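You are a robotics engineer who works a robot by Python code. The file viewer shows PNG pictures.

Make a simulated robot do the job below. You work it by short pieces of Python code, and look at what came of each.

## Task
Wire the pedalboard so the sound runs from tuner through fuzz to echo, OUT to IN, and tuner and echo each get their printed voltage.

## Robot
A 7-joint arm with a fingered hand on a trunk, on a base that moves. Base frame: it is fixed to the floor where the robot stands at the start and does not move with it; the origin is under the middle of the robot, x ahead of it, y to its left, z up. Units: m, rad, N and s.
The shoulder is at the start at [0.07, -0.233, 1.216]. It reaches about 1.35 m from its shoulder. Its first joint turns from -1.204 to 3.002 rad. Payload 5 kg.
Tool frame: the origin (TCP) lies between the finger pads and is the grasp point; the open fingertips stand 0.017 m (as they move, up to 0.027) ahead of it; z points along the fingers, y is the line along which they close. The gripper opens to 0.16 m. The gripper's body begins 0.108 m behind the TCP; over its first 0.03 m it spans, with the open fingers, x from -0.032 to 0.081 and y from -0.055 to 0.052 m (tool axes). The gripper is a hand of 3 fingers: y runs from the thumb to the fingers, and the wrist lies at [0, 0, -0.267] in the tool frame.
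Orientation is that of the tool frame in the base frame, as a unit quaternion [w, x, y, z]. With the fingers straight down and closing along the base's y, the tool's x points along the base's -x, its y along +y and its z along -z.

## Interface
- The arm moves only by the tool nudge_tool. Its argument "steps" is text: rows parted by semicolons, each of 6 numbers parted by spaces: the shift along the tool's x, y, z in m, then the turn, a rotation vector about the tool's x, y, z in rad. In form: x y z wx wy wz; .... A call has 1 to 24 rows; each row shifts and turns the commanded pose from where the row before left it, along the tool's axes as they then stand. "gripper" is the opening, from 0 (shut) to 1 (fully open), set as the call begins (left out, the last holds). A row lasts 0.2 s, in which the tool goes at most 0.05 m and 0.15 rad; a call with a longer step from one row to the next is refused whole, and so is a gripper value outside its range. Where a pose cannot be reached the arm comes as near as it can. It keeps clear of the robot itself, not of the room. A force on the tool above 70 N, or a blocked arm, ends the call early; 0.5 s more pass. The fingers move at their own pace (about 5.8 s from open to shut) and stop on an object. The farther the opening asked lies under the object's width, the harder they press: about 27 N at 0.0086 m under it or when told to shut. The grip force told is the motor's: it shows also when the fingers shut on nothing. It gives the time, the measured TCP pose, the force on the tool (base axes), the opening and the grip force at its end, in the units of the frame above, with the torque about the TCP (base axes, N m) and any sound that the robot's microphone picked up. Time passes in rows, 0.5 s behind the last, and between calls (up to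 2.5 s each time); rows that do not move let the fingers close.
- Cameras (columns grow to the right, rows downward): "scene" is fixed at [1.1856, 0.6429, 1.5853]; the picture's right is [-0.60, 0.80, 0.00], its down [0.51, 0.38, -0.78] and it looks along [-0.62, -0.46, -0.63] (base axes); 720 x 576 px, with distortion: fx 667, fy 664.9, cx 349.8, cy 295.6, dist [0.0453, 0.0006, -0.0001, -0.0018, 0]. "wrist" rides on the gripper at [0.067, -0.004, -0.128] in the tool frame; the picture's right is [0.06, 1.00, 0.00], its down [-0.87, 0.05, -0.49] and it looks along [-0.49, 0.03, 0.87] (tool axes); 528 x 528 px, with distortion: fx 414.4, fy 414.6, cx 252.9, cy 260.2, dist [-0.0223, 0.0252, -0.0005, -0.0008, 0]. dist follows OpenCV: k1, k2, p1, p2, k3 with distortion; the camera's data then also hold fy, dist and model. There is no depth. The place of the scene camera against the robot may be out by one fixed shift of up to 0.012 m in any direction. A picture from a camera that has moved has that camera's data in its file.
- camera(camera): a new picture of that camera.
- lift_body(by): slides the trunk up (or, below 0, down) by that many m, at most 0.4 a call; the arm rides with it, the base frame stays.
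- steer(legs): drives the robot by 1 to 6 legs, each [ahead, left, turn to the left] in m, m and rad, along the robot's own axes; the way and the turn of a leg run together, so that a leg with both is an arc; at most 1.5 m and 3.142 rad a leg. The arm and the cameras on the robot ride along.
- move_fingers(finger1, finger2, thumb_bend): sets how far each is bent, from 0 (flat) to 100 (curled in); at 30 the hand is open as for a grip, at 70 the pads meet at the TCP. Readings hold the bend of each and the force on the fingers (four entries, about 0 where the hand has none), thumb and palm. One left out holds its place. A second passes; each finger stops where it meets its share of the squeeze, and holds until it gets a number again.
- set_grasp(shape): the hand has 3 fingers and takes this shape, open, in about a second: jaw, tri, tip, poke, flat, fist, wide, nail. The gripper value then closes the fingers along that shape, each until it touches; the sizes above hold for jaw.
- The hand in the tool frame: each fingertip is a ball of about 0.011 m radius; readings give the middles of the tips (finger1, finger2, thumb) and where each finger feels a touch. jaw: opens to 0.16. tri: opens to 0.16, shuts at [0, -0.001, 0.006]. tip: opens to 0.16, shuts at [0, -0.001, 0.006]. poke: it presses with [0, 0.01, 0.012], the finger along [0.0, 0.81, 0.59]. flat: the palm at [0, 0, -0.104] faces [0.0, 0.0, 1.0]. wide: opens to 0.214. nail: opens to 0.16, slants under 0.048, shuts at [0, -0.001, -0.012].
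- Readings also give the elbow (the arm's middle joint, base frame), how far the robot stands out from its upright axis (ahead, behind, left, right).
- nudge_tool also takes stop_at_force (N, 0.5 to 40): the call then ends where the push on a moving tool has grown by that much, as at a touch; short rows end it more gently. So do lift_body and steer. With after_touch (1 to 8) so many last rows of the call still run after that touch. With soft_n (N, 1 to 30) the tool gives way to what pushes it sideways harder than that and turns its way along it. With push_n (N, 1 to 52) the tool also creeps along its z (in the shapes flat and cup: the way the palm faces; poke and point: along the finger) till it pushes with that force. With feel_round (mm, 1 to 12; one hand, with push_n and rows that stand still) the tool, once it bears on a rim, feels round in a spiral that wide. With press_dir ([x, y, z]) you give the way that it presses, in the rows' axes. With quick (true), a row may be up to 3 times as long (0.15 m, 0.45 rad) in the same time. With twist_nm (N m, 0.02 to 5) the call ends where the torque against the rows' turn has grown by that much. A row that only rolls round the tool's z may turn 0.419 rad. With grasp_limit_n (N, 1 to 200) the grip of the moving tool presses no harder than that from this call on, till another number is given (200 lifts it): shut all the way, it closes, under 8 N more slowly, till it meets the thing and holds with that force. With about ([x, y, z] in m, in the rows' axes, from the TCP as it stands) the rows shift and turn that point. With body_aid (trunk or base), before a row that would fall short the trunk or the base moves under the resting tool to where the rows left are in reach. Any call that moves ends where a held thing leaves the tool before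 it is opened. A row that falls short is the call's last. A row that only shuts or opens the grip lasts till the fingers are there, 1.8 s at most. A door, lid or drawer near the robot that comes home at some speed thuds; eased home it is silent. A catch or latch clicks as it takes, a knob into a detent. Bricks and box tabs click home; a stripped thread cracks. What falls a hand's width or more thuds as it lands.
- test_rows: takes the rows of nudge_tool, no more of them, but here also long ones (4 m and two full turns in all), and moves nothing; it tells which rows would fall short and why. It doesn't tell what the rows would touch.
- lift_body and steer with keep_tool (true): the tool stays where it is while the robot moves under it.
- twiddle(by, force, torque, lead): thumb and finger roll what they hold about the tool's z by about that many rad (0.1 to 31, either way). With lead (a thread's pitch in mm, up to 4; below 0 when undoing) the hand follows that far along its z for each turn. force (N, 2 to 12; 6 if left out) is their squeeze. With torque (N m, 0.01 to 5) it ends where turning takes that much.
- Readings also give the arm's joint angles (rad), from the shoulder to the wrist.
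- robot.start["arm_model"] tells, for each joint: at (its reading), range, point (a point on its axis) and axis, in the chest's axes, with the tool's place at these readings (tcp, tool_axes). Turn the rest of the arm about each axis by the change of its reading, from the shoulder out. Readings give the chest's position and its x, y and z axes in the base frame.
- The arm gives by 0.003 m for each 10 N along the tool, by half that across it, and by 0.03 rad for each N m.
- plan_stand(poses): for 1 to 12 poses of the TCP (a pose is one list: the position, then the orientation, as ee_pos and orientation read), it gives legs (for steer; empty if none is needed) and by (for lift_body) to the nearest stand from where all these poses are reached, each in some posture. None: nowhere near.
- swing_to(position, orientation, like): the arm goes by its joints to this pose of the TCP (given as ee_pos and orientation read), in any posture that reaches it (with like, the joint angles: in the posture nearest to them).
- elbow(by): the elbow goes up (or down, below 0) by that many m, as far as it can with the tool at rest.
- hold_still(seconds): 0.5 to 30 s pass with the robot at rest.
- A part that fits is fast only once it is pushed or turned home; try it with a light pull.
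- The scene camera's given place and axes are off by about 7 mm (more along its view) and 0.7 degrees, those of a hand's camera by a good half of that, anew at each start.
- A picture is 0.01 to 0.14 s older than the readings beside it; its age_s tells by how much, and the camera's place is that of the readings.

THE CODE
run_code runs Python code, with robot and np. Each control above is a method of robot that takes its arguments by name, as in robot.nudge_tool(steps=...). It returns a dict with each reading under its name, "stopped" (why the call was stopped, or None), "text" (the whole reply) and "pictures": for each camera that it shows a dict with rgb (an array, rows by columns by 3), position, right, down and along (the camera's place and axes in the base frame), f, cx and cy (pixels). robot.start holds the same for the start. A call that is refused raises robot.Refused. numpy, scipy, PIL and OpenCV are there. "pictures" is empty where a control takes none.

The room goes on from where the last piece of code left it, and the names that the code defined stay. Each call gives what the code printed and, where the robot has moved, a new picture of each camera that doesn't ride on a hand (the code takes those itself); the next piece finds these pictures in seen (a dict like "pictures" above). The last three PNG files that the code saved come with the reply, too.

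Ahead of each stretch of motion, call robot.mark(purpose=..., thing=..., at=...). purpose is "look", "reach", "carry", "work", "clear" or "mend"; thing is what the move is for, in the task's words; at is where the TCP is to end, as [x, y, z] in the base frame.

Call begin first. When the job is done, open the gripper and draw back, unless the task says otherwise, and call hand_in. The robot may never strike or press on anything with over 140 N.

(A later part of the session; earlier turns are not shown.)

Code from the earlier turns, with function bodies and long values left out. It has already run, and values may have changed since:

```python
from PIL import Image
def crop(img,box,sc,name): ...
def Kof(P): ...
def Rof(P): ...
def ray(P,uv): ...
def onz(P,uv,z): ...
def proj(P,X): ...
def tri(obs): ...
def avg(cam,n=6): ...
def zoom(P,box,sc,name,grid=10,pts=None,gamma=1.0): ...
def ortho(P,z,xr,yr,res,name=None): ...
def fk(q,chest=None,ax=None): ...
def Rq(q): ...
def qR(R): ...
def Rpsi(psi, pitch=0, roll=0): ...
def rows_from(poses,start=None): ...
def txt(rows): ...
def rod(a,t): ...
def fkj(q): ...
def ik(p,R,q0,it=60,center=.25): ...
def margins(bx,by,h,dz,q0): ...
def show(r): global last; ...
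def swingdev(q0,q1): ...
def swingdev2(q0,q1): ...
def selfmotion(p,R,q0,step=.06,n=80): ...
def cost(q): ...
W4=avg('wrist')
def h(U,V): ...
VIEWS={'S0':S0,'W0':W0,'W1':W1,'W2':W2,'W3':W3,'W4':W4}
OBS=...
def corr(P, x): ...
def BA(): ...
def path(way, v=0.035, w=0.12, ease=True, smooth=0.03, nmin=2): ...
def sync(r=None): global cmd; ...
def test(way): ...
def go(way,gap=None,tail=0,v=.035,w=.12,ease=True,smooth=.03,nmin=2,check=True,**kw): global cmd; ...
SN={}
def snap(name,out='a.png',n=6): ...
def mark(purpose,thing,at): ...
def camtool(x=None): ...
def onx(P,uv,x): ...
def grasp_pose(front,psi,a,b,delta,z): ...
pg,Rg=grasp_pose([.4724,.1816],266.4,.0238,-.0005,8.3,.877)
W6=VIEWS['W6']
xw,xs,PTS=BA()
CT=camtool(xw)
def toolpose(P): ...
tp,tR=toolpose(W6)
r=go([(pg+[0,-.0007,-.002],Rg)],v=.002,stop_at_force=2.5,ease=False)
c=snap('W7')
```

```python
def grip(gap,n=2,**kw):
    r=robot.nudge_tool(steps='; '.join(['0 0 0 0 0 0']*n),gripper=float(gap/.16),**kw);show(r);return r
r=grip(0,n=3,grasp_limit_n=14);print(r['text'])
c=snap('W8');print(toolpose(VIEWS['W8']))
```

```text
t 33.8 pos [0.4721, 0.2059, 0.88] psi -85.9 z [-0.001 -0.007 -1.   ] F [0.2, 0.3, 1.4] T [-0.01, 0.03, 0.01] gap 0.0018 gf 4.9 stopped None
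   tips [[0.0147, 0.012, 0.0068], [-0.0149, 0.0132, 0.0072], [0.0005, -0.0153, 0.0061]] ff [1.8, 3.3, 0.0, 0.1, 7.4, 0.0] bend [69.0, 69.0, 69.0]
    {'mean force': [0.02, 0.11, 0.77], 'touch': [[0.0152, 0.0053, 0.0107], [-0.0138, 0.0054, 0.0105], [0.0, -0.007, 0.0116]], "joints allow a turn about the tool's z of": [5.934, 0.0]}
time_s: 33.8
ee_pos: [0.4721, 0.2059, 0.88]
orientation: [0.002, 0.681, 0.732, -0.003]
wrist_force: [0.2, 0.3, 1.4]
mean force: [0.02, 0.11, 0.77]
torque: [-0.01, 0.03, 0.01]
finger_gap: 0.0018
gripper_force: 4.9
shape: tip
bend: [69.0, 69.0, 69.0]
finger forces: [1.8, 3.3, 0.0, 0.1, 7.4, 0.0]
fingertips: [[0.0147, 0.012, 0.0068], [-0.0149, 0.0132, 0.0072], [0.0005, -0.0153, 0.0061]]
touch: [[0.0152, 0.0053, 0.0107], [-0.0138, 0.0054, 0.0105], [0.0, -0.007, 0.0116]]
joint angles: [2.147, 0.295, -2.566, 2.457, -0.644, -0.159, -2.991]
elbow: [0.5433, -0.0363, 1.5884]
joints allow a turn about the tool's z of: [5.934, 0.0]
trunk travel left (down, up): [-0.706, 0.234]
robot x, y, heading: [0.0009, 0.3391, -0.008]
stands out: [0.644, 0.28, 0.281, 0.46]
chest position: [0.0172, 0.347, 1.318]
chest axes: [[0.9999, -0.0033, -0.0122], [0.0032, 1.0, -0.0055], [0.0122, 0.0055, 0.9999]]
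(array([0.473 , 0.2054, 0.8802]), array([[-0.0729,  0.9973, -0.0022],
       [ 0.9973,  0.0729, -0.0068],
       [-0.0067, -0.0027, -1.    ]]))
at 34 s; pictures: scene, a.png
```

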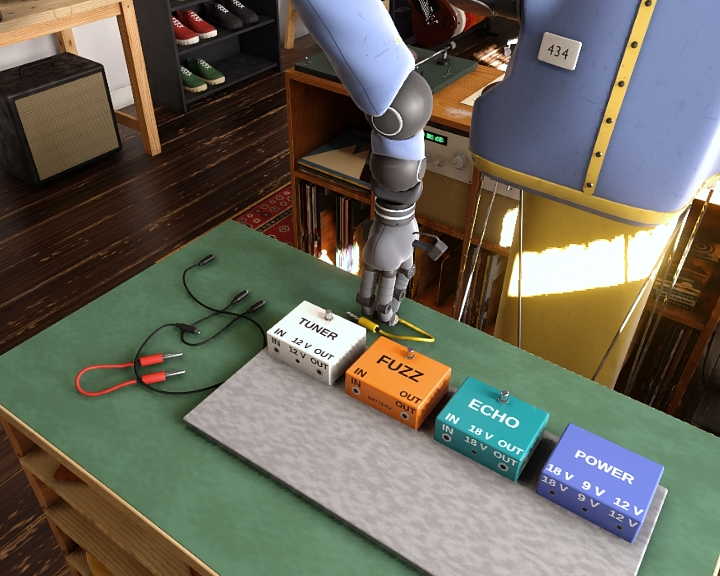

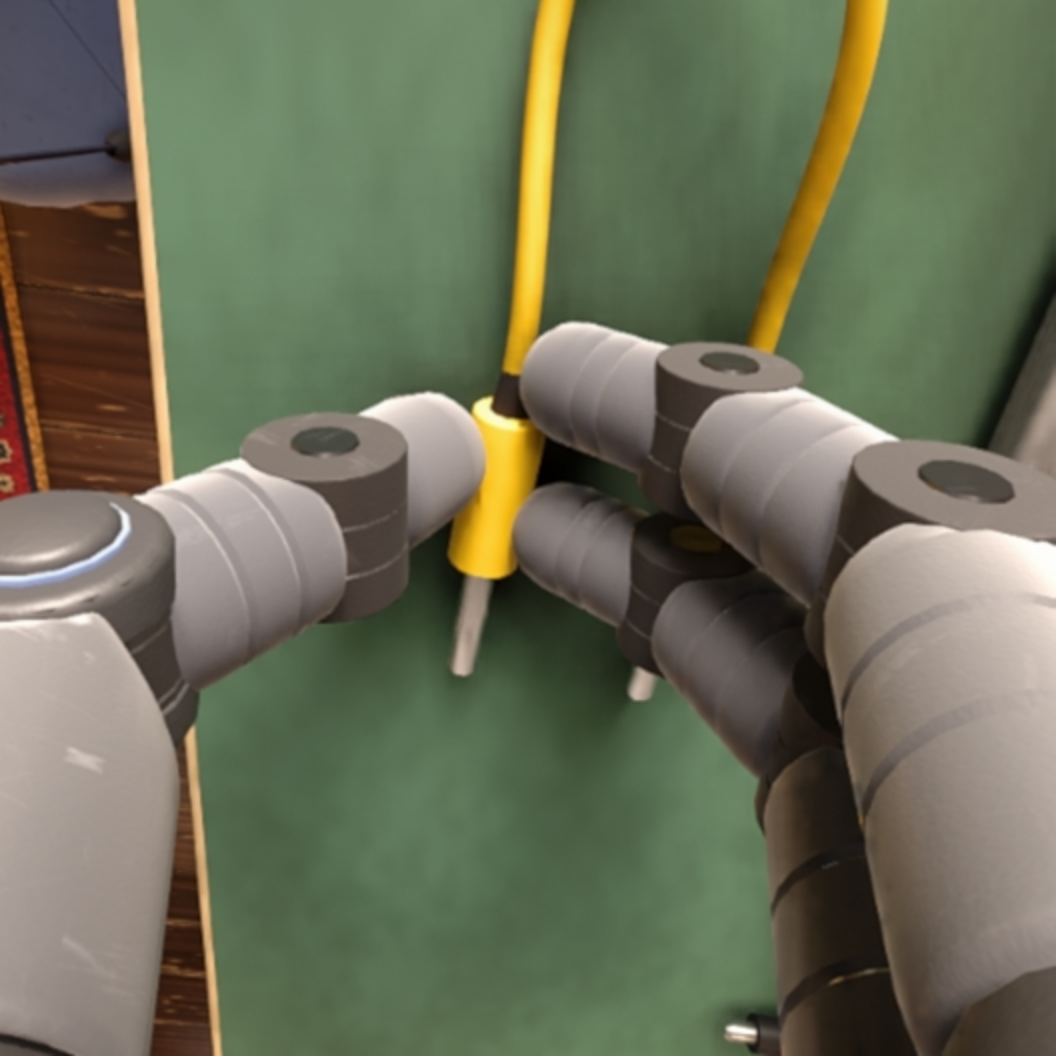

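```python
mark('carry','yellow patch lead',[.73,.36,.90])
cmd=[np.array([pg[0],pg[1]-.0006,.879]),Rg]
r=go([(cmd[0]+[0,0,.018],Rpsi(273))],v=.005,tail=2);print(r['text'])
c=snap('W9');print(toolpose(VIEWS['W9']))
zoom(VIEWS['W9'],(170,150,340,350),5,'b.png')
```

```text
t 36.6 pos [0.4727, 0.2034, 0.8978] psi -87.1 z [-0.004  0.001 -1.   ] F [0.7, 0.7, -0.7] T [0.03, 0.02, -0.01] gap 0.0018 gf 4.7 stopped None
   tips [[0.0147, 0.012, 0.0068], [-0.0149, 0.0132, 0.0072], [0.0005, -0.0153, 0.0061]] ff [1.5, 3.4, 0.0, 0.0, 6.0, 0.0] bend [69.0, 69.0, 69.0]
    {'mean force': [0.0, -0.06, -0.1], 'touch': [[0.015, 0.0055, 0.0123], [-0.0142, 0.0047, 0.009], [-0.001, -0.0062, 0.0096]], "joints allow a turn about the tool's z of": [5.934, 0.0]}
   err mm [-0.7 -1.4  0.8] q [2.114, 0.401, -2.449, 2.471, -0.782, -0.129, -2.976]
time_s: 36.6
ee_pos: [0.4727, 0.2034, 0.8978]
orientation: [-0.002, 0.689, 0.725, -0.001]
wrist_force: [0.7, 0.7, -0.7]
mean force: [0.0, -0.06, -0.1]
torque: [0.03, 0.02, -0.01]
finger_gap: 0.0018
gripper_force: 4.7
shape: tip
bend: [69.0, 69.0, 69.0]
finger forces: [1.5, 3.4, 0.0, 0.0, 6.0, 0.0]
fingertips: [[0.0147, 0.012, 0.0068], [-0.0149, 0.0132, 0.0072], [0.0005, -0.0153, 0.0061]]
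touch: [[0.015, 0.0055, 0.0123], [-0.0142, 0.0047, 0.009], [-0.001, -0.0062, 0.0096]]
joint angles: [2.114, 0.401, -2.449, 2.471, -0.782, -0.129, -2.976]
elbow: [0.5342, -0.0928, 1.5645]
joints allow a turn about the tool's z of: [5.934, 0.0]
trunk travel left (down, up): [-0.706, 0.234]
robot x, y, heading: [0.0009, 0.3391, -0.008]
stands out: [0.636, 0.28, 0.281, 0.516]
chest position: [0.0173, 0.3468, 1.3179]
chest axes: [[0.9999, -0.0033, -0.0123], [0.0033, 1.0, -0.0053], [0.0123, 0.0053, 0.9999]]
(array([0.4736, 0.2042, 0.898 ]), array([[-0.0504,  0.9987, -0.0031],
       [ 0.9987,  0.0504,  0.0017],
       [ 0.0018, -0.003 , -1.    ]]))
at 37 s; pictures: scene, a.png, b.png
```

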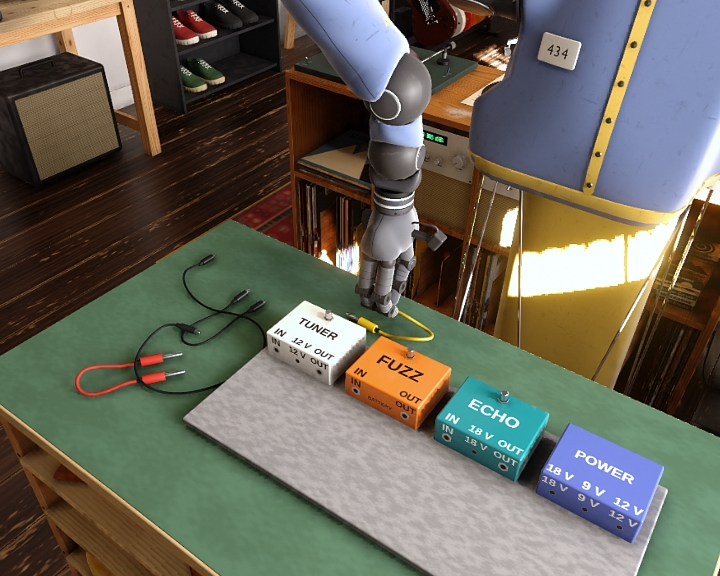

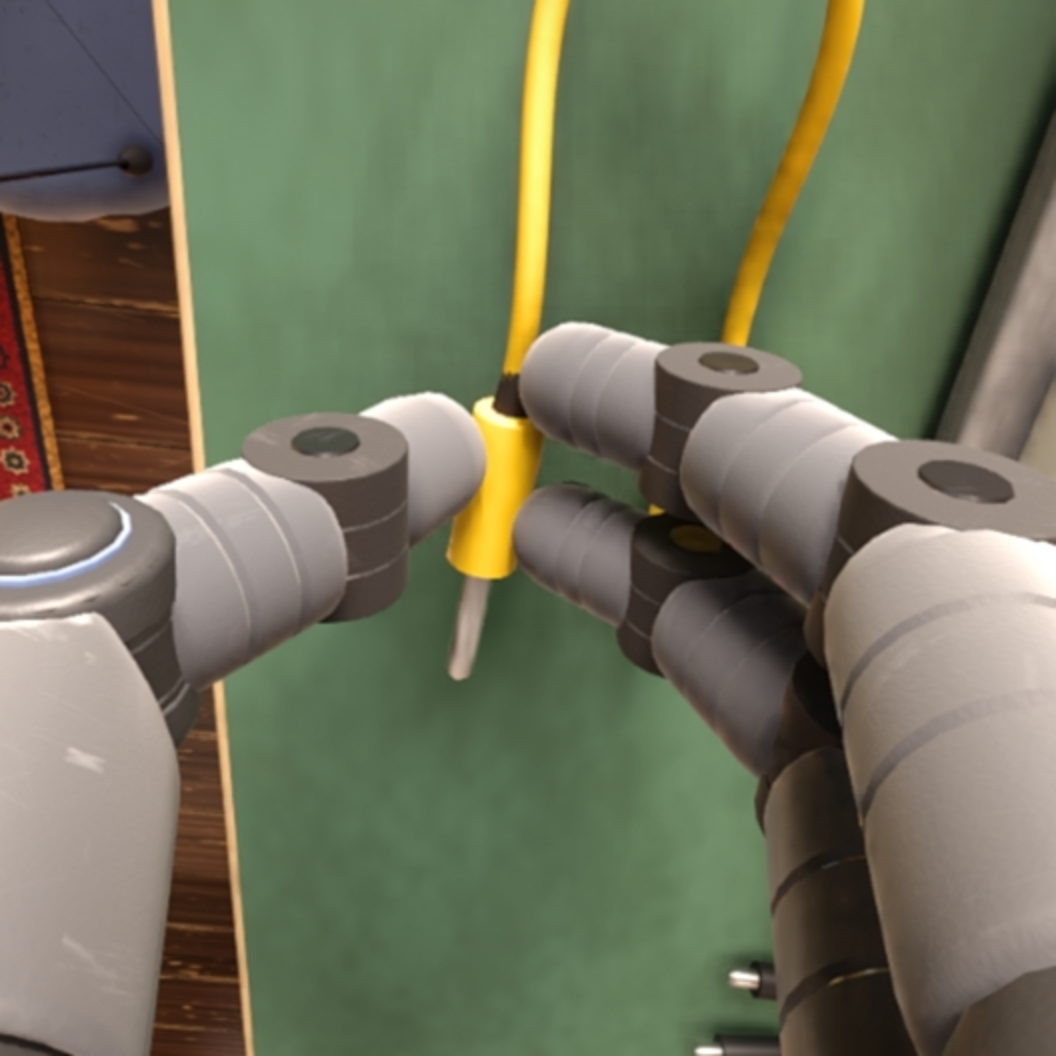

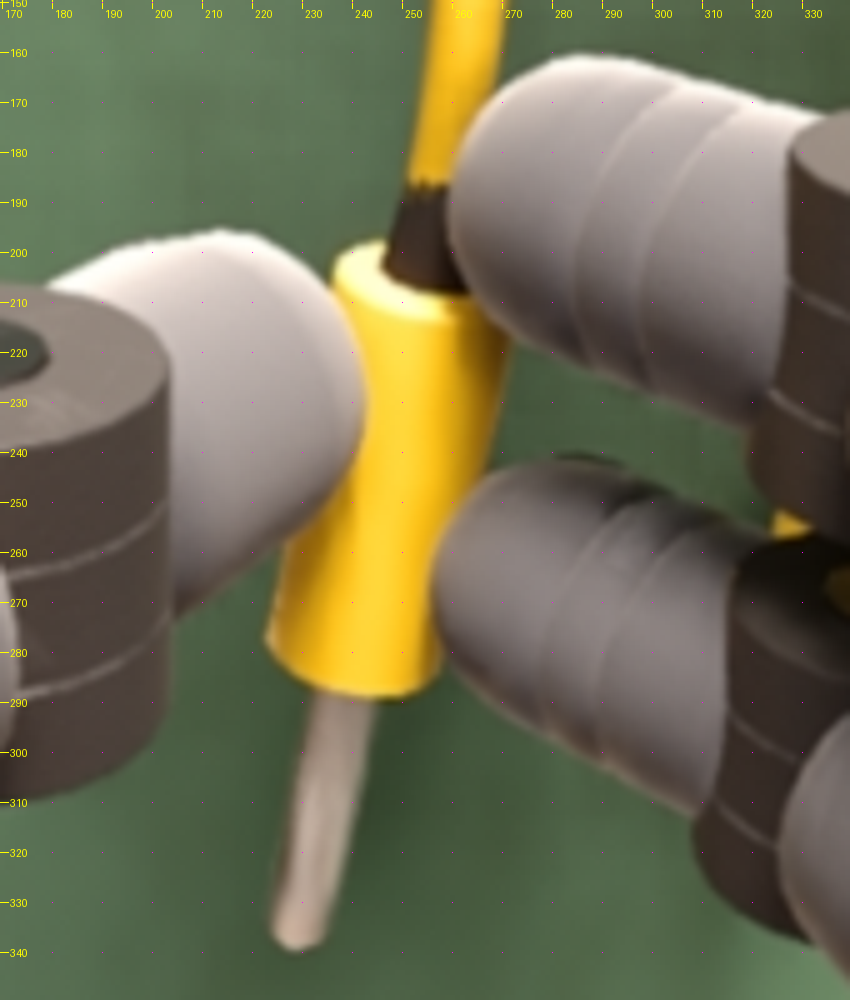

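```python
way=[([.478,.215,.96],Rpsi(268)),([.50,.25,1.07],Rpsi(250))]
print(test(way+[([.53,.29,1.19],Rpsi(230)),([.74,.36,1.19],Rpsi(190))]))
r=go(way,v=.015,w=.05,tail=1)
c=snap('W10');zoom(SN['W10'],(320,100,520,400),4,'b.png',grid=20)
```

```text
every row is in reach
t 41.6 pos [0.4795, 0.2163, 0.9623] psi -92.6 z [ 0.001 -0.001 -1.   ] F [0.1, -0.1, -0.5] T [-0.03, 0.01, -0.02] gap 0.0 gf 9.4 stopped stopped in row 6: the held thing left the tool; the commanded pose is now the measured one
   tips [[0.0149, 0.0071, 0.0043], [-0.0145, 0.0064, 0.0051], [0.0001, -0.0063, 0.0029]] ff [0.0, 0.0, 0.0, 0.0, 0.0, 0.1] bend [72.0, 72.0, 72.0]
    {"joints allow a turn about the tool's z of": [5.76, 0.0], 'stopped in row 6': 'the held thing left the tool; the commanded pose is now the measured one'}
at 42 s; pictures: scene, a.png, b.png
```

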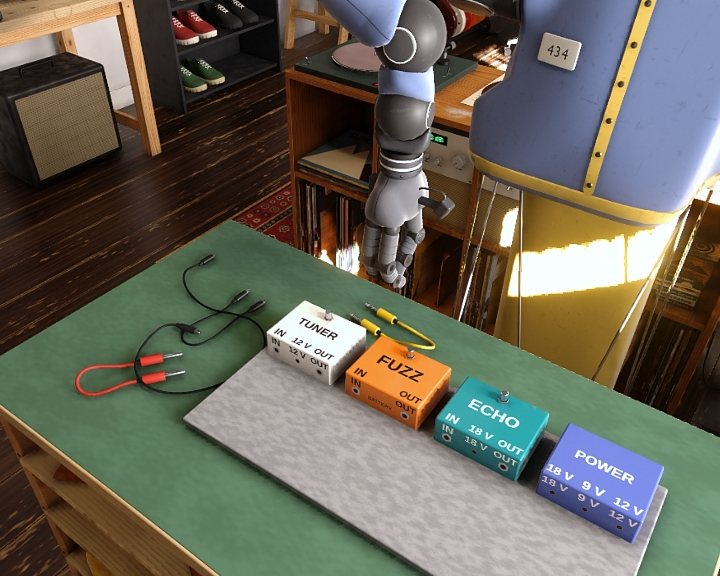

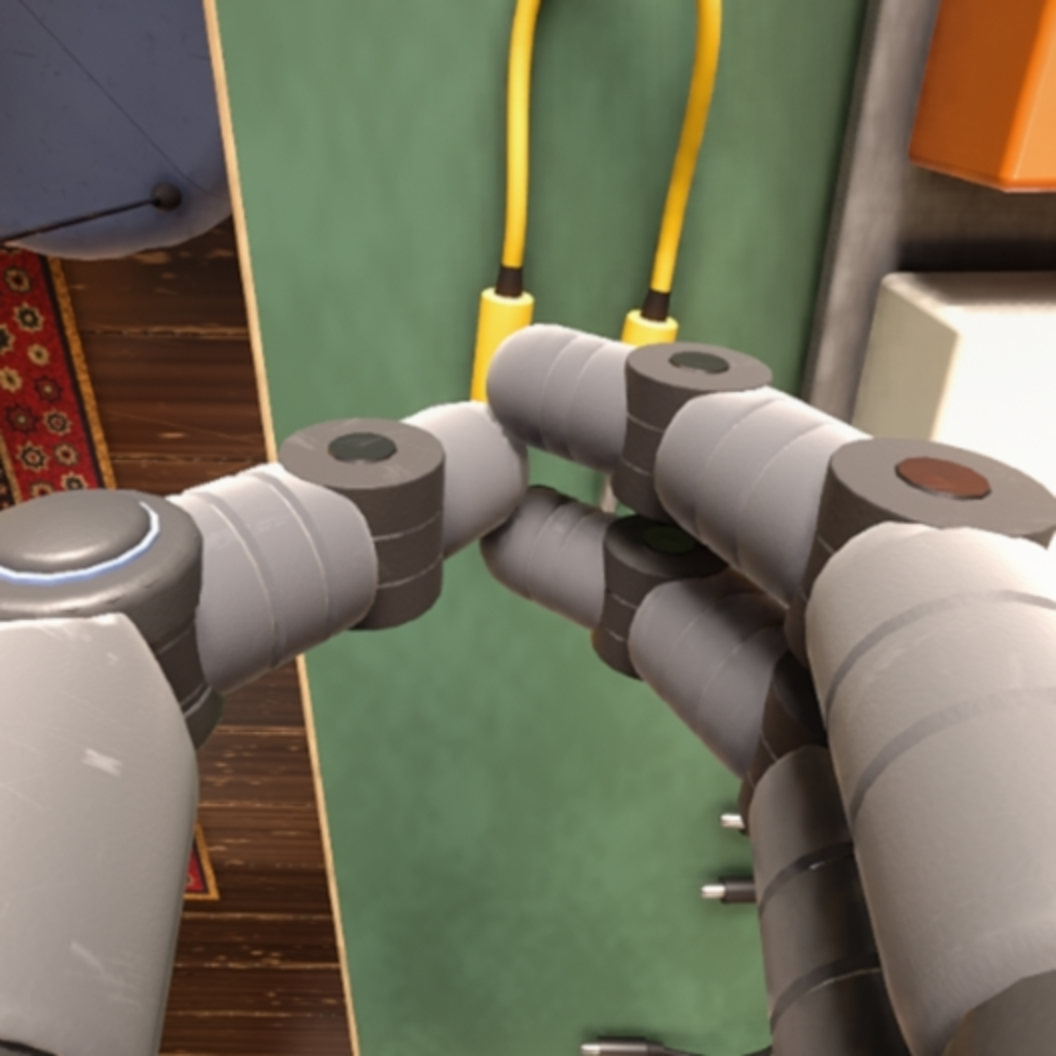

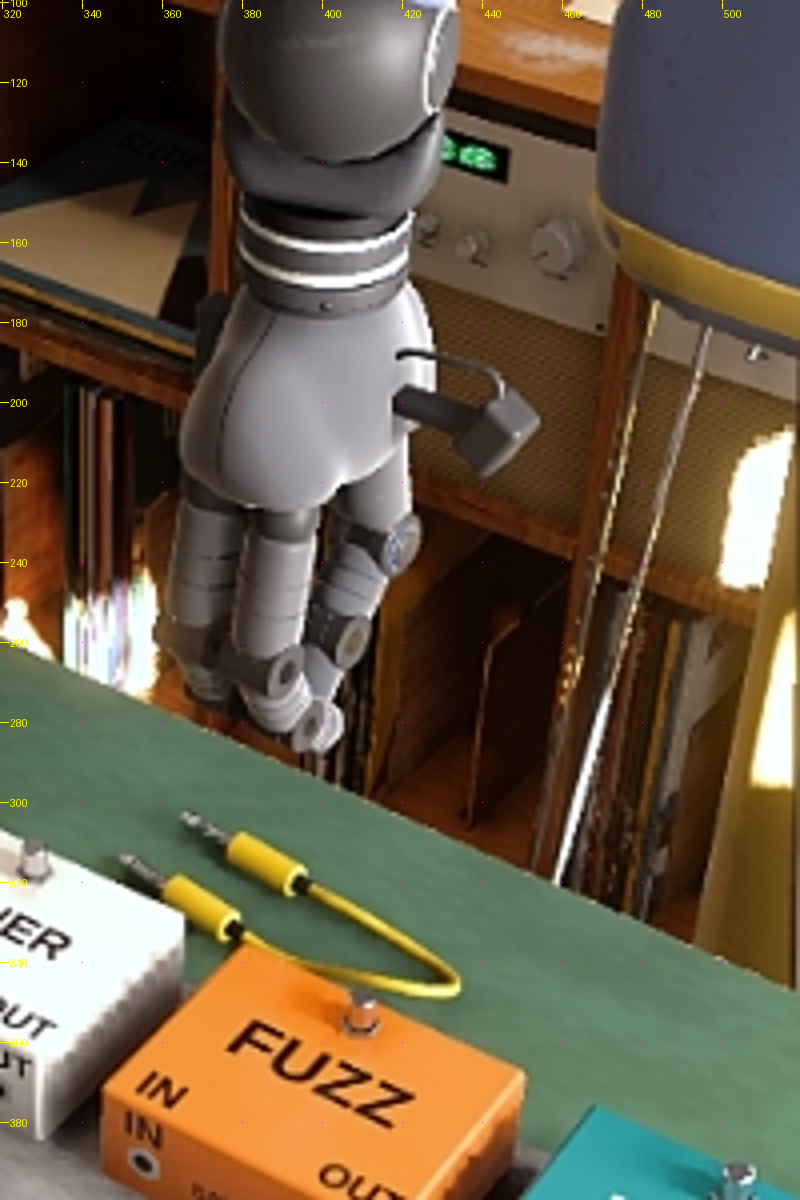

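```python
W10=VIEWS['W10'];c=corr(W10,xw);cs=corr(SN['W10'],xs)
print(onz(c,h(507,298),.8672),onz(c,h(651,320),.8672),onz(c,h(481,297),.8672),onz(c,h(472,398),.8672))
zoom(SN['W10'],(340,290,410,345),16,'a.png')
zoom(W4,(60,85,310,125),6,'b.png')
for uv in [(254,205.5),(240.5,279),(229,336)]: print(onz(CT,uv,.013))
for k in ('Y1','Y1r','Y2','Y2r'): print(k,onz(cs,OBS['S0'][k],.8672),PTS[k])
```

```text
[0.4785 0.2217 0.8672] [0.518  0.2164 0.8672] [0.4715 0.2219 0.8672] [0.4689 0.1928 0.8672]
[0.0064 0.0008 0.013 ]
[-0.0255 -0.0028  0.013 ]
[-0.0552 -0.0066  0.013 ]
Y1 [0.4693 0.151  0.8672] [0.471  0.1522 0.8671]
Y1r [0.4752 0.2123 0.8672] [0.4748 0.2136 0.8683]
Y2 [0.5098 0.1479 0.8672] [0.5109 0.1492 0.867 ]
Y2r [0.515  0.21   0.8672] [0.5148 0.2108 0.8677]
at 42 s; pictures: a.png, b.png
```

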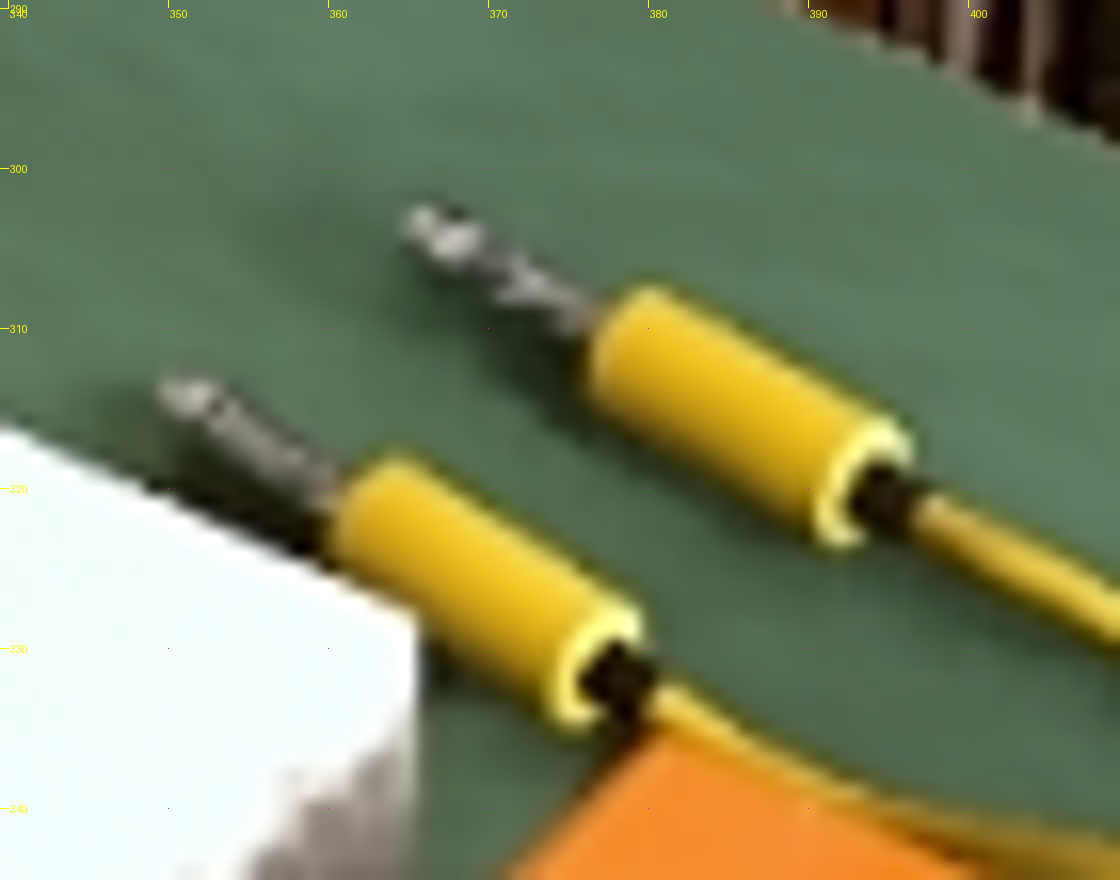

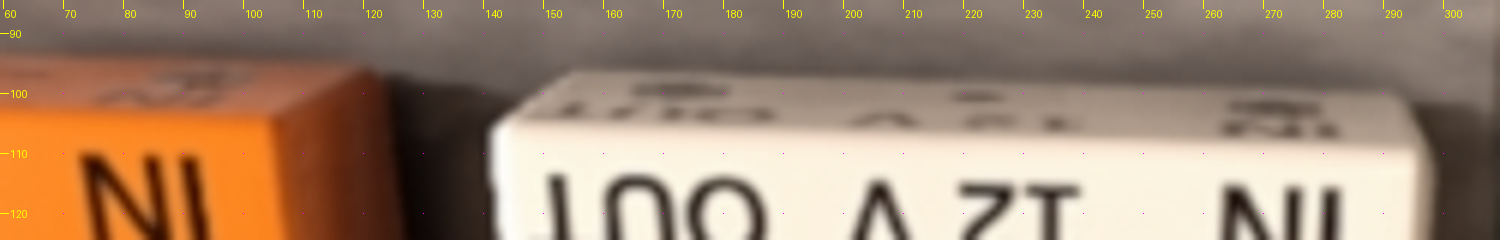

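```python
def grasp_pose(front,psi,a,b,delta,z,roll=-2.5,pitch=0):
    Rp=Rpsi(psi);p=np.array([front[0],front[1],z])+Rp[:,0]*a+Rp[:,1]*b
    return p,Rpsi(psi+delta,pitch,roll)
pg,Rg=grasp_pose([.4757,.1898],264.9,.0172,-.0005,0,.877)
mark('mend','yellow patch lead',pg)
go([(pg+[0,0,.04],Rg),(pg+[0,0,.010],Rg)],gap=.021,v=.012,w=.04,tail=1,grasp_limit_n=200)
c=snap('W11');print(toolpose(VIEWS['W11']))
```

```text
t 43.9 pos [0.4755, 0.206, 0.8857] psi -94.7 z [ 0.042 -0.007 -0.999] F [0.2, 0.0, -0.4] T [0.01, -0.03, 0.02] gap 0.0207 gf 0.0 stopped None
   tips [[0.0146, 0.0211, 0.0063], [-0.0148, 0.0215, 0.0064], [0.0004, -0.0214, 0.0053]] ff [0.0, 0.0, 0.1, 0.0, 0.0, 0.0] bend [65.0, 65.0, 65.0]
    {"joints allow a turn about the tool's z of": [5.76, -0.175]}
   err mm [-1.2 -1.  -1.3] q [1.93, 0.52, -2.225, 2.48, -1.049, -0.204, -2.819]
(array([0.4752, 0.2067, 0.8875]), array([[ 0.0819,  0.9958,  0.0407],
       [ 0.9966, -0.0817, -0.0058],
       [-0.0025,  0.041 , -0.9992]]))
at 44 s; pictures: scene, a.png
```

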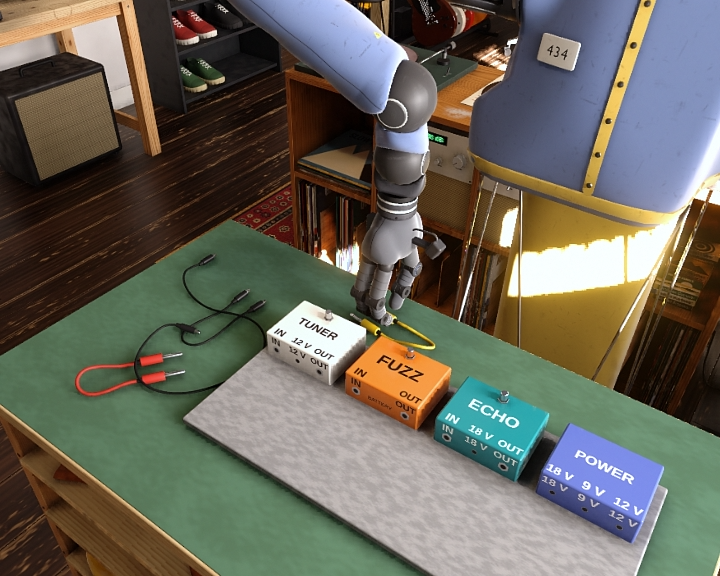

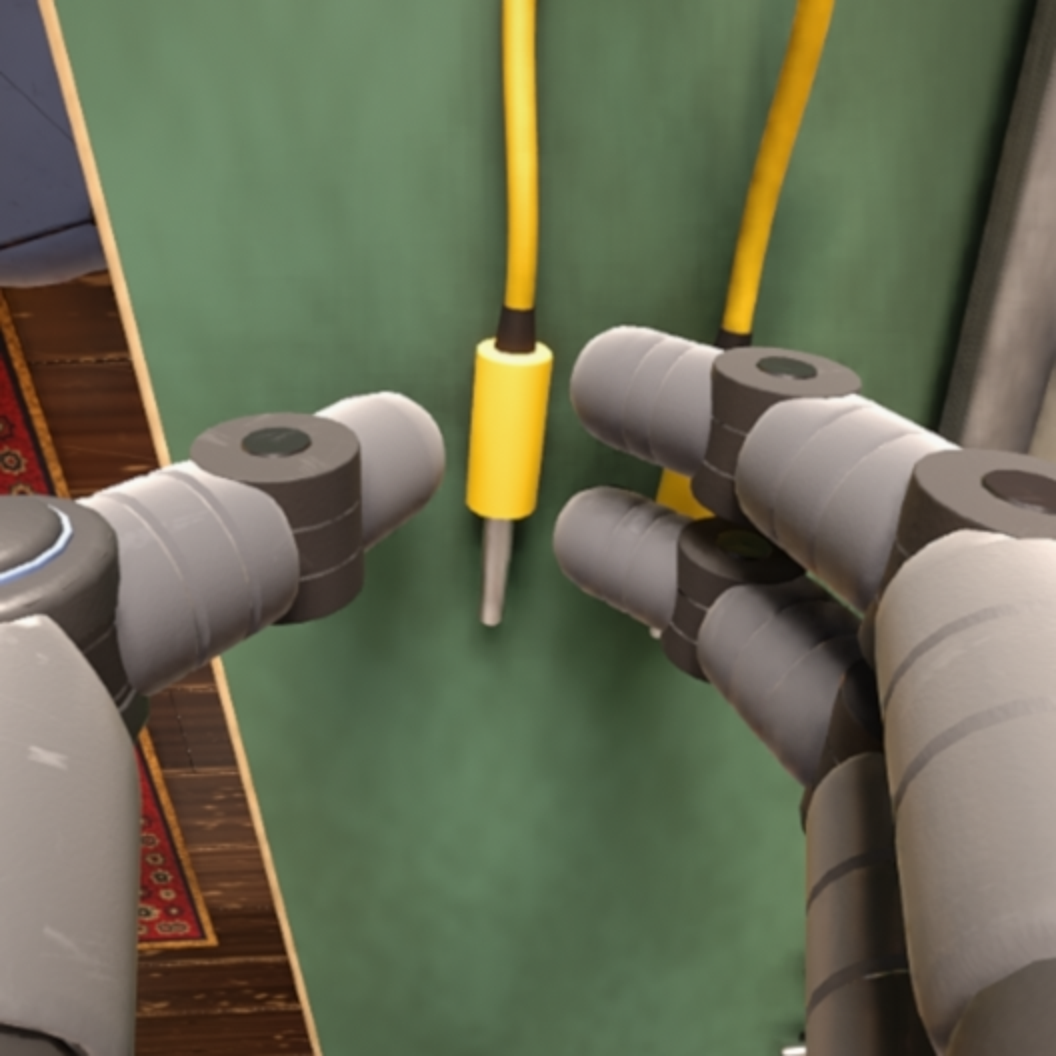

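```python
def intool(name,uvs,z):
    c=corr(VIEWS[name],xw);tp,tR=toolpose(VIEWS[name]);out=[]
    for uv in uvs:
        X=onz(c,uv,z);out.append(X);print(X,(tR.T@(X-tp)*1e3).round(1))
    d=out[0]-out[-1];print('heading %.1f'%(np.degrees(np.arctan2(d[1],d[0]))%360),'len',(np.linalg.norm(np.diff(out,axis=0),axis=1)*1e3).round(1))
    return out
o=intool('W11',[h(491,622),h(502,507),h(514,352)],.8672)
r=go([(pg+[0,0,.0003],Rg)],v=.0025,stop_at_force=5,ease=False)
r=robot.nudge_tool(steps='; '.join(['0 0 0 0 0 0']*3),push_n=4);show(r)
r=grip(0,n=4,push_n=4,grasp_limit_n=20);print(r['text'])
c=snap('W12');print(toolpose(VIEWS['W12']))
```

```text
[0.4721 0.16   0.8672] [-46.7  -0.1  20.4]
[0.4754 0.1891 0.8672] [-17.5   0.8  20.4]
[0.4785 0.2216 0.8672] [15.2  1.2 20.3]
heading 264.1 len [29.2 32.7]
t 45.4 pos [0.4765, 0.2077, 0.8796] psi -94.7 z [ 0.041 -0.006 -0.999] F [1.2, -0.3, 0.3] T [0.0, 0.02, -0.01] gap 0.0209 gf 0.0 stopped stopped in row 4: the force on the tool changed by as much as was asked; the commanded pose now lies on the row's line, as far along as the tool got
   tips [[0.0146, 0.0211, 0.0063], [-0.0148, 0.0215, 0.0064], [0.0004, -0.0214, 0.0053]] ff [0.0, 0.1, 0.1, 0.1, 0.0, 0.0] bend [65.0, 65.0, 65.0]
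    {"joints allow a turn about the tool's z of": [5.76, -0.175], 'stopped in row 4': "the force on the tool changed by as much as was asked; the commanded pose now lies on the row's line, as far along as the tool got"}
t 46.5 pos [0.4762, 0.2063, 0.879] psi -95.1 z [ 0.041 -0.003 -0.999] F [-0.3, -1.3, 6.0] T [-0.01, 0.16, 0.08] gap 0.0203 gf 0.0 stopped None
   tips [[0.0146, 0.0211, 0.0063], [-0.0148, 0.0215, 0.0064], [0.0004, -0.0214, 0.0053]] ff [0.0, 0.0, 0.0, 0.0, 6.4, 0.1] bend [65.0, 65.0, 65.0]
    {'mean force': [-0.22, -0.51, 3.77], 'touch': [None, None, [-0.0011, -0.0239, 0.0194]], "joints allow a turn about the tool's z of": [5.76, -0.175]}
t 48.0 pos [0.4767, 0.2063, 0.879] psi -95.1 z [ 0.042 -0.002 -0.999] F [-1.1, 0.1, 5.4] T [-0.02, 0.14, 0.01] gap 0.0068 gf 4.9 stopped None
   tips [[0.0155, 0.0127, 0.0057], [-0.0154, 0.0132, 0.0062], [0.0004, -0.0162, 0.0054]] ff [2.8, 2.4, 0.0, 0.0, 9.0, 0.0] bend [69.0, 69.0, 68.0]
    {'mean force': [-0.96, 0.65, 3.65], 'touch': [[0.0145, 0.0051, 0.0096], [-0.0151, 0.0043, 0.0089], [-0.0004, -0.0124, 0.0138]], "joints allow a turn about the tool's z of": [5.76, -0.175]}
time_s: 48.0
ee_pos: [0.4767, 0.2063, 0.879]
orientation: [0.015, 0.738, 0.675, 0.015]
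wrist_force: [-1.1, 0.1, 5.4]
mean force: [-0.96, 0.65, 3.65]
torque: [-0.02, 0.14, 0.01]
finger_gap: 0.0068
gripper_force: 4.9
shape: tip
bend: [69.0, 69.0, 68.0]
finger forces: [2.8, 2.4, 0.0, 0.0, 9.0, 0.0]
fingertips: [[0.0155, 0.0127, 0.0057], [-0.0154, 0.0132, 0.0062], [0.0004, -0.0162, 0.0054]]
touch: [[0.0145, 0.0051, 0.0096], [-0.0151, 0.0043, 0.0089], [-0.0004, -0.0124, 0.0138]]
joint angles: [1.915, 0.524, -2.229, 2.473, -1.045, -0.22, -2.82]
elbow: [0.5483, -0.1505, 1.4613]
joints allow a turn about the tool's z of: [5.76, -0.175]
trunk travel left (down, up): [-0.706, 0.234]
robot x, y, heading: [0.0009, 0.3391, -0.008]
stands out: [0.646, 0.28, 0.281, 0.577]
chest position: [0.0148, 0.3459, 1.3156]
chest axes: [[0.9999, -0.0034, -0.0119], [0.0033, 1.0, -0.005], [0.0119, 0.0049, 0.9999]]
(array([0.4759, 0.2067, 0.8795]), array([[ 0.0893,  0.9951,  0.0416],
       [ 0.996 , -0.0894, -0.0012],
       [ 0.0026,  0.0416, -0.9991]]))
at 48 s; pictures: scene, a.png
```

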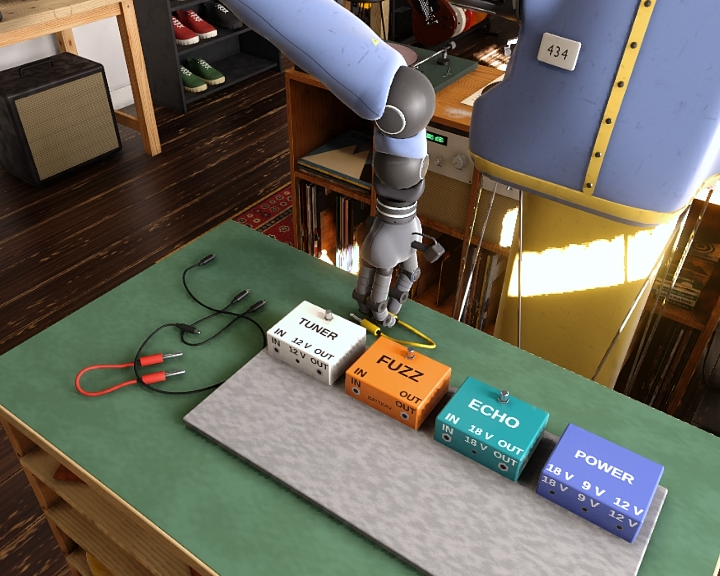

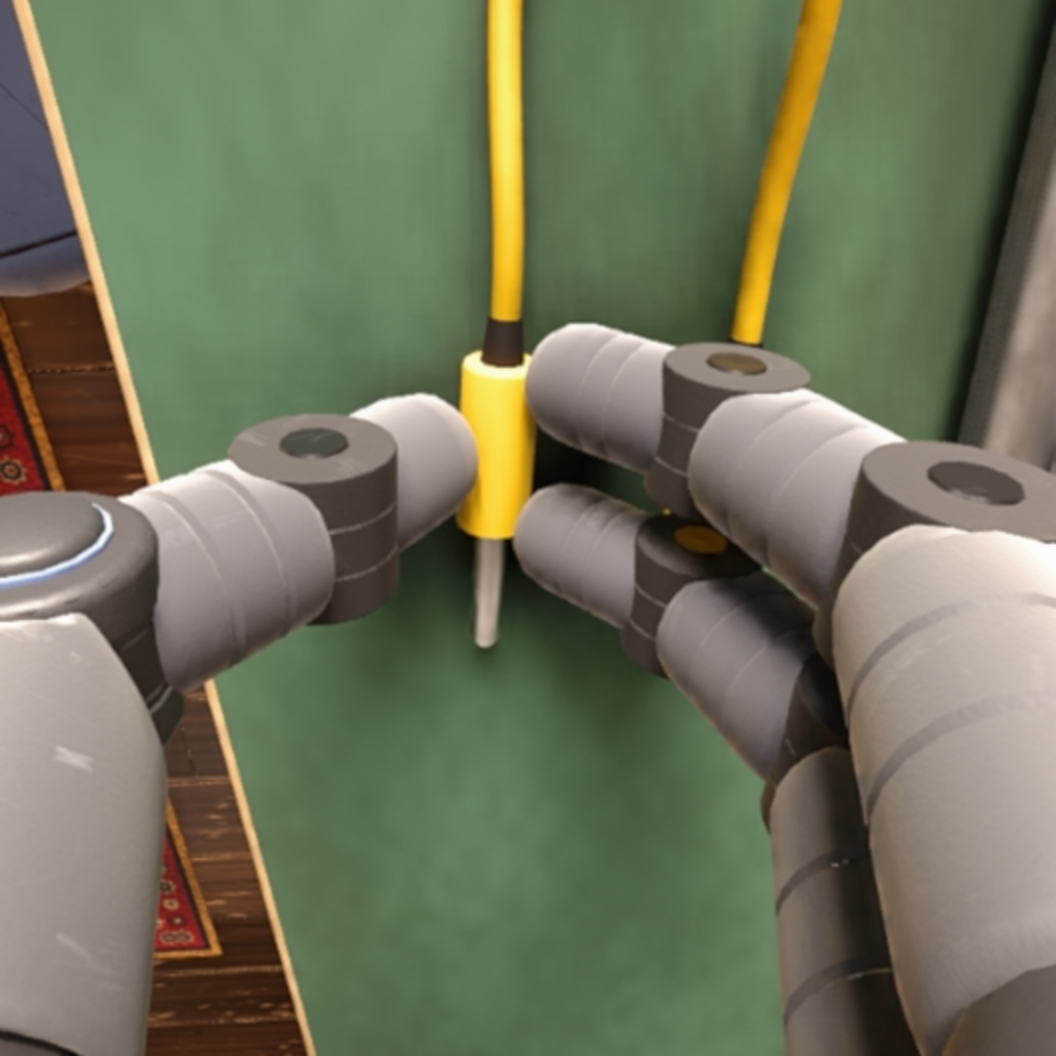

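```python
cmd=[np.array([.4763,.2066,.8782]),Rg]
mark('carry','yellow patch lead',[.73,.36,.90])
r=go([(cmd[0]+[0.004,0.002,.05],Rpsi(264,0,-2.5))],v=.008,tail=2)
c=snap('W13');print(toolpose(VIEWS['W13']))
def side(names,box,sc,out):
    ims=[]
    for n in names:
        zoom(VIEWS[n],box,sc,'tmp.jpg');ims.append(np.array(Image.open('tmp.jpg')))
    Image.fromarray(np.hstack(ims)).save(out)
side(['W12','W13'],(200,150,300,340),6,'b.png')
```

```text
t 49.3 pos [0.4786, 0.2066, 0.902] psi -95.6 z [ 0.04  -0.002 -0.999] F [0.2, 0.5, -0.2] T [-0.01, 0.05, 0.02] gap 0.0002 gf 19.6 stopped stopped in row 5: the held thing left the tool; the commanded pose is now the measured one
   tips [[0.0153, 0.0068, 0.0062], [-0.0151, 0.0068, 0.005], [-0.0001, -0.0078, 0.0043]] ff [0.0, 0.1, 0.0, 0.0, 0.1, 0.0] bend [71.0, 71.0, 70.0]
    {"joints allow a turn about the tool's z of": [5.76, -0.175], 'stopped in row 5': 'the held thing left the tool; the commanded pose is now the measured one'}
(array([0.478 , 0.207 , 0.9014]), array([[ 0.0952,  0.9947,  0.0399],
       [ 0.9955, -0.0952, -0.0037],
       [ 0.0001,  0.0401, -0.9992]]))
at 49 s; pictures: scene, a.png, b.png
```

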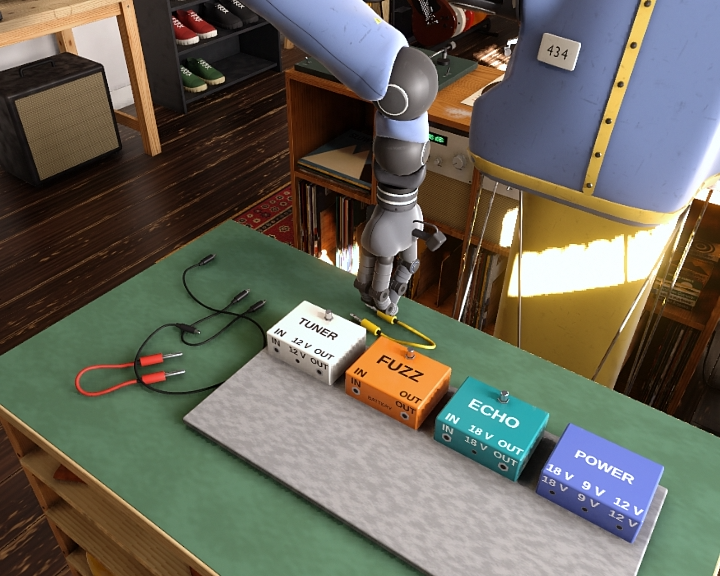

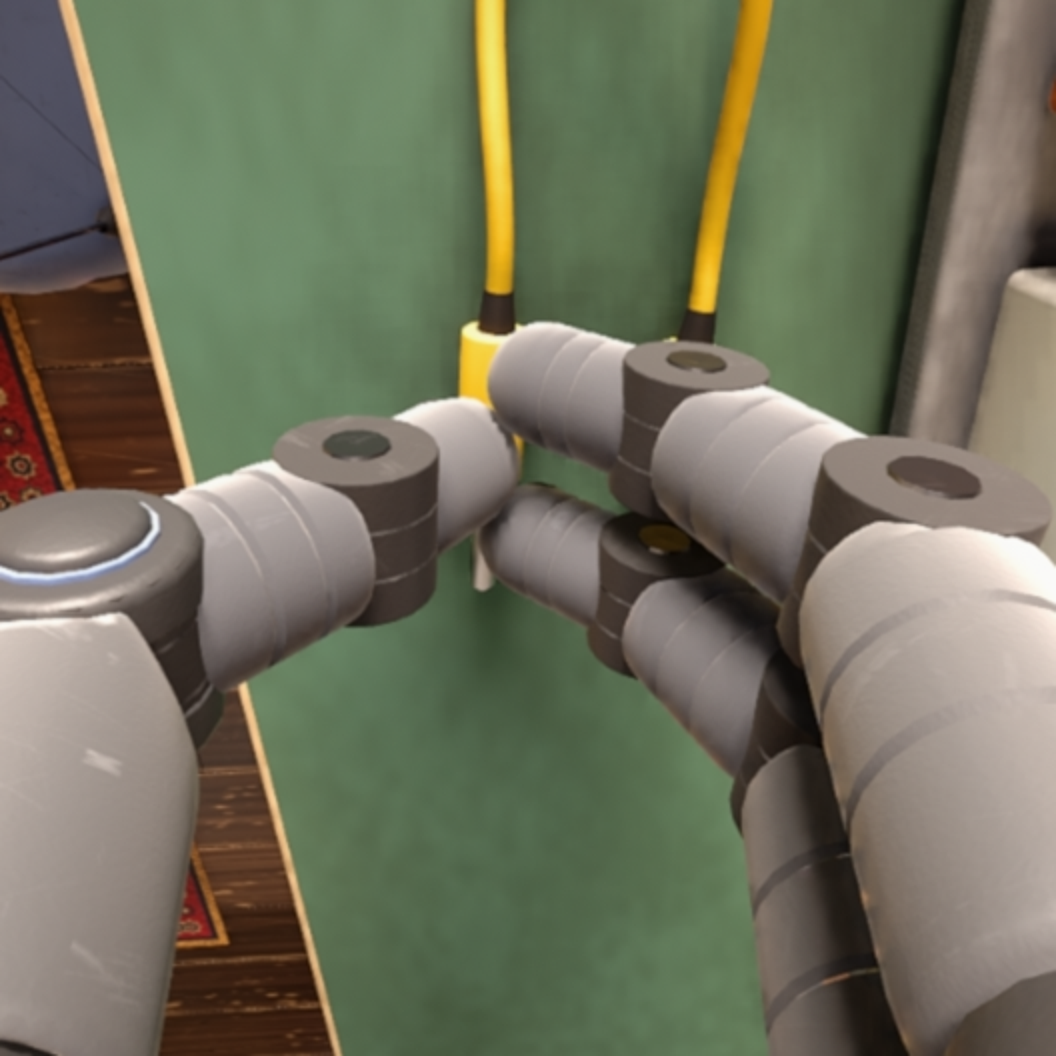

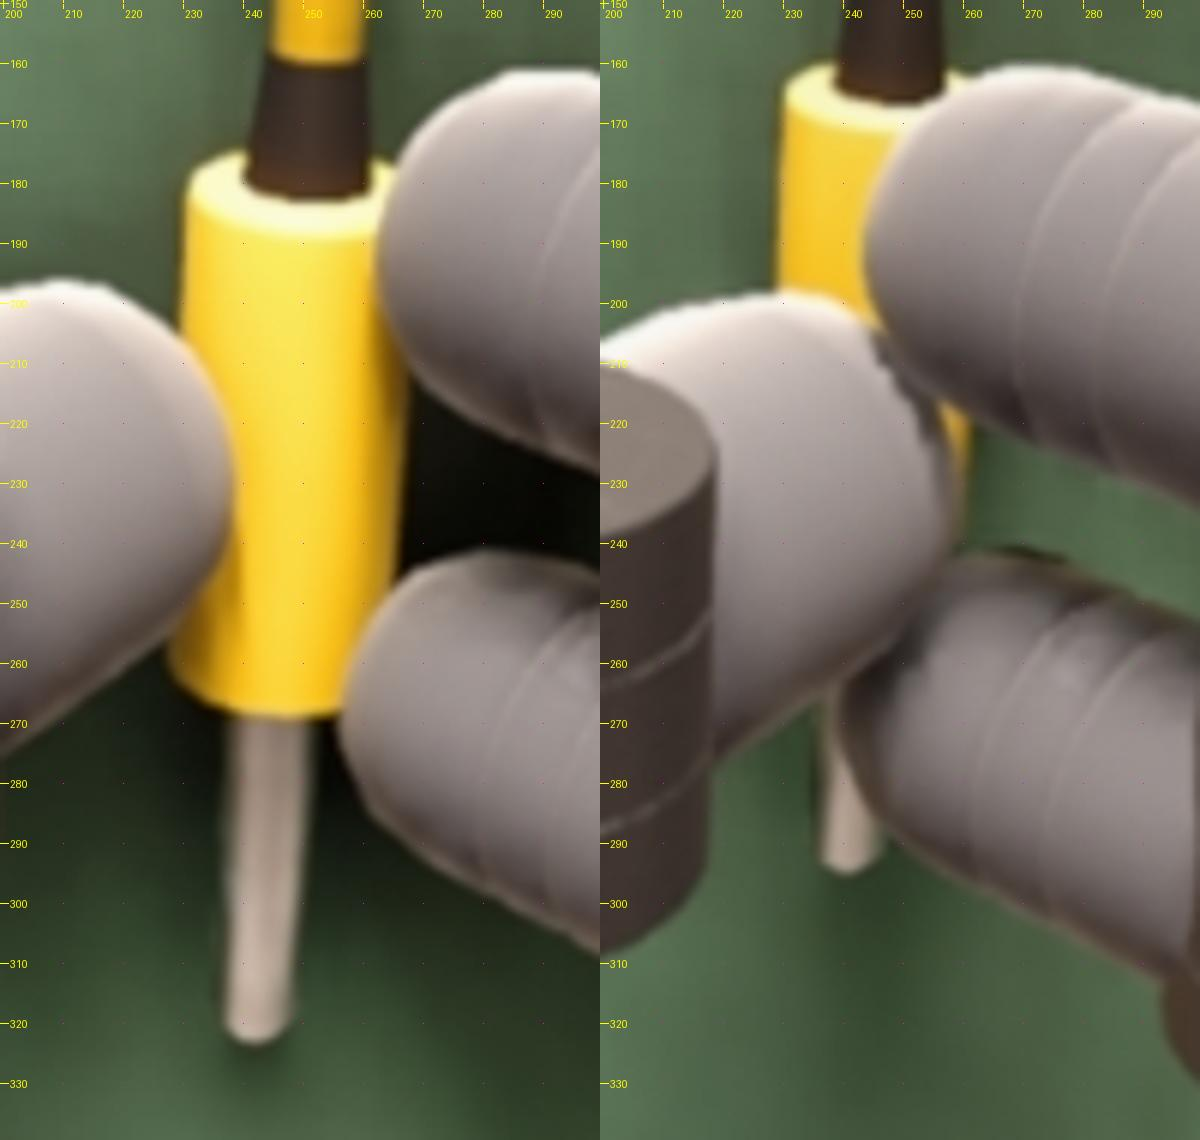

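```python
mark('mend','yellow patch lead',[.476,.207,.958])
r=go([([.476,.207,.958],Rpsi(264.5))],gap=.03,v=.02,grasp_limit_n=200)
r=robot.set_grasp(shape='nail');show(r)
r=go([([.476,.207,.95],Rpsi(264.5))],gap=.024,v=.002,ease=False,tail=1)
if r['finger_gap']>.03: print('still closing')
c=snap('W14');zoom(SN['W14'],(335,195,450,345),7,'b.png')
```

```text
t 50.8 pos [0.4754, 0.2085, 0.9595] psi -95.6 z [ 0.006 -0.    -1.   ] F [-0.5, 0.2, 0.5] T [0.03, -0.01, 0.0] gap 0.0299 gf 0.1 stopped None
   tips [[0.0153, 0.0247, 0.0057], [-0.015, 0.0248, 0.0058], [0.0, -0.0274, 0.005]] ff [0.0, 0.0, 0.0, 0.0, 0.0, 0.0] bend [63.0, 63.0, 62.0]
    {"joints allow a turn about the tool's z of": [5.76, -0.175]}
   err mm [-0.6  1.5  1.5] q [2.054, 0.567, -2.145, 2.508, -1.073, -0.007, -2.791]
t 51.7 pos [0.4751, 0.2084, 0.9595] psi -95.5 z [ 0.007  0.001 -1.   ] F [-0.5, 0.7, 0.0] T [0.04, -0.02, 0.0] gap 0.1587 gf 0.0 stopped None
   tips [[0.0151, 0.088, 0.0075], [-0.0152, 0.0894, 0.0072], [-0.0003, -0.0909, 0.0054]] ff [0.0, 0.0, 0.0, 0.0, 0.1, 0.0] bend [31.0, 31.0, 32.0]
t 53.4 pos [0.4753, 0.2076, 0.9502] psi -95.5 z [ 0.007  0.001 -1.   ] F [0.4, -1.0, 0.0] T [0.0, -0.01, 0.0] gap 0.0584 gf 0.0 stopped None
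   tips [[0.015, 0.0325, -0.0103], [-0.0155, 0.0315, -0.01], [-0.0003, -0.0497, 0.0047]] ff [0.1, 0.0, 0.0, 0.0, 0.0, 0.0] bend [63.0, 63.0, 50.0]
    {"joints allow a turn about the tool's z of": [5.76, -0.175]}
   err mm [-0.7  0.6  0.2] q [2.039, 0.565, -2.15, 2.505, -1.073, -0.024, -2.794]
still closing
at 54 s; pictures: scene, a.png, b.png
```

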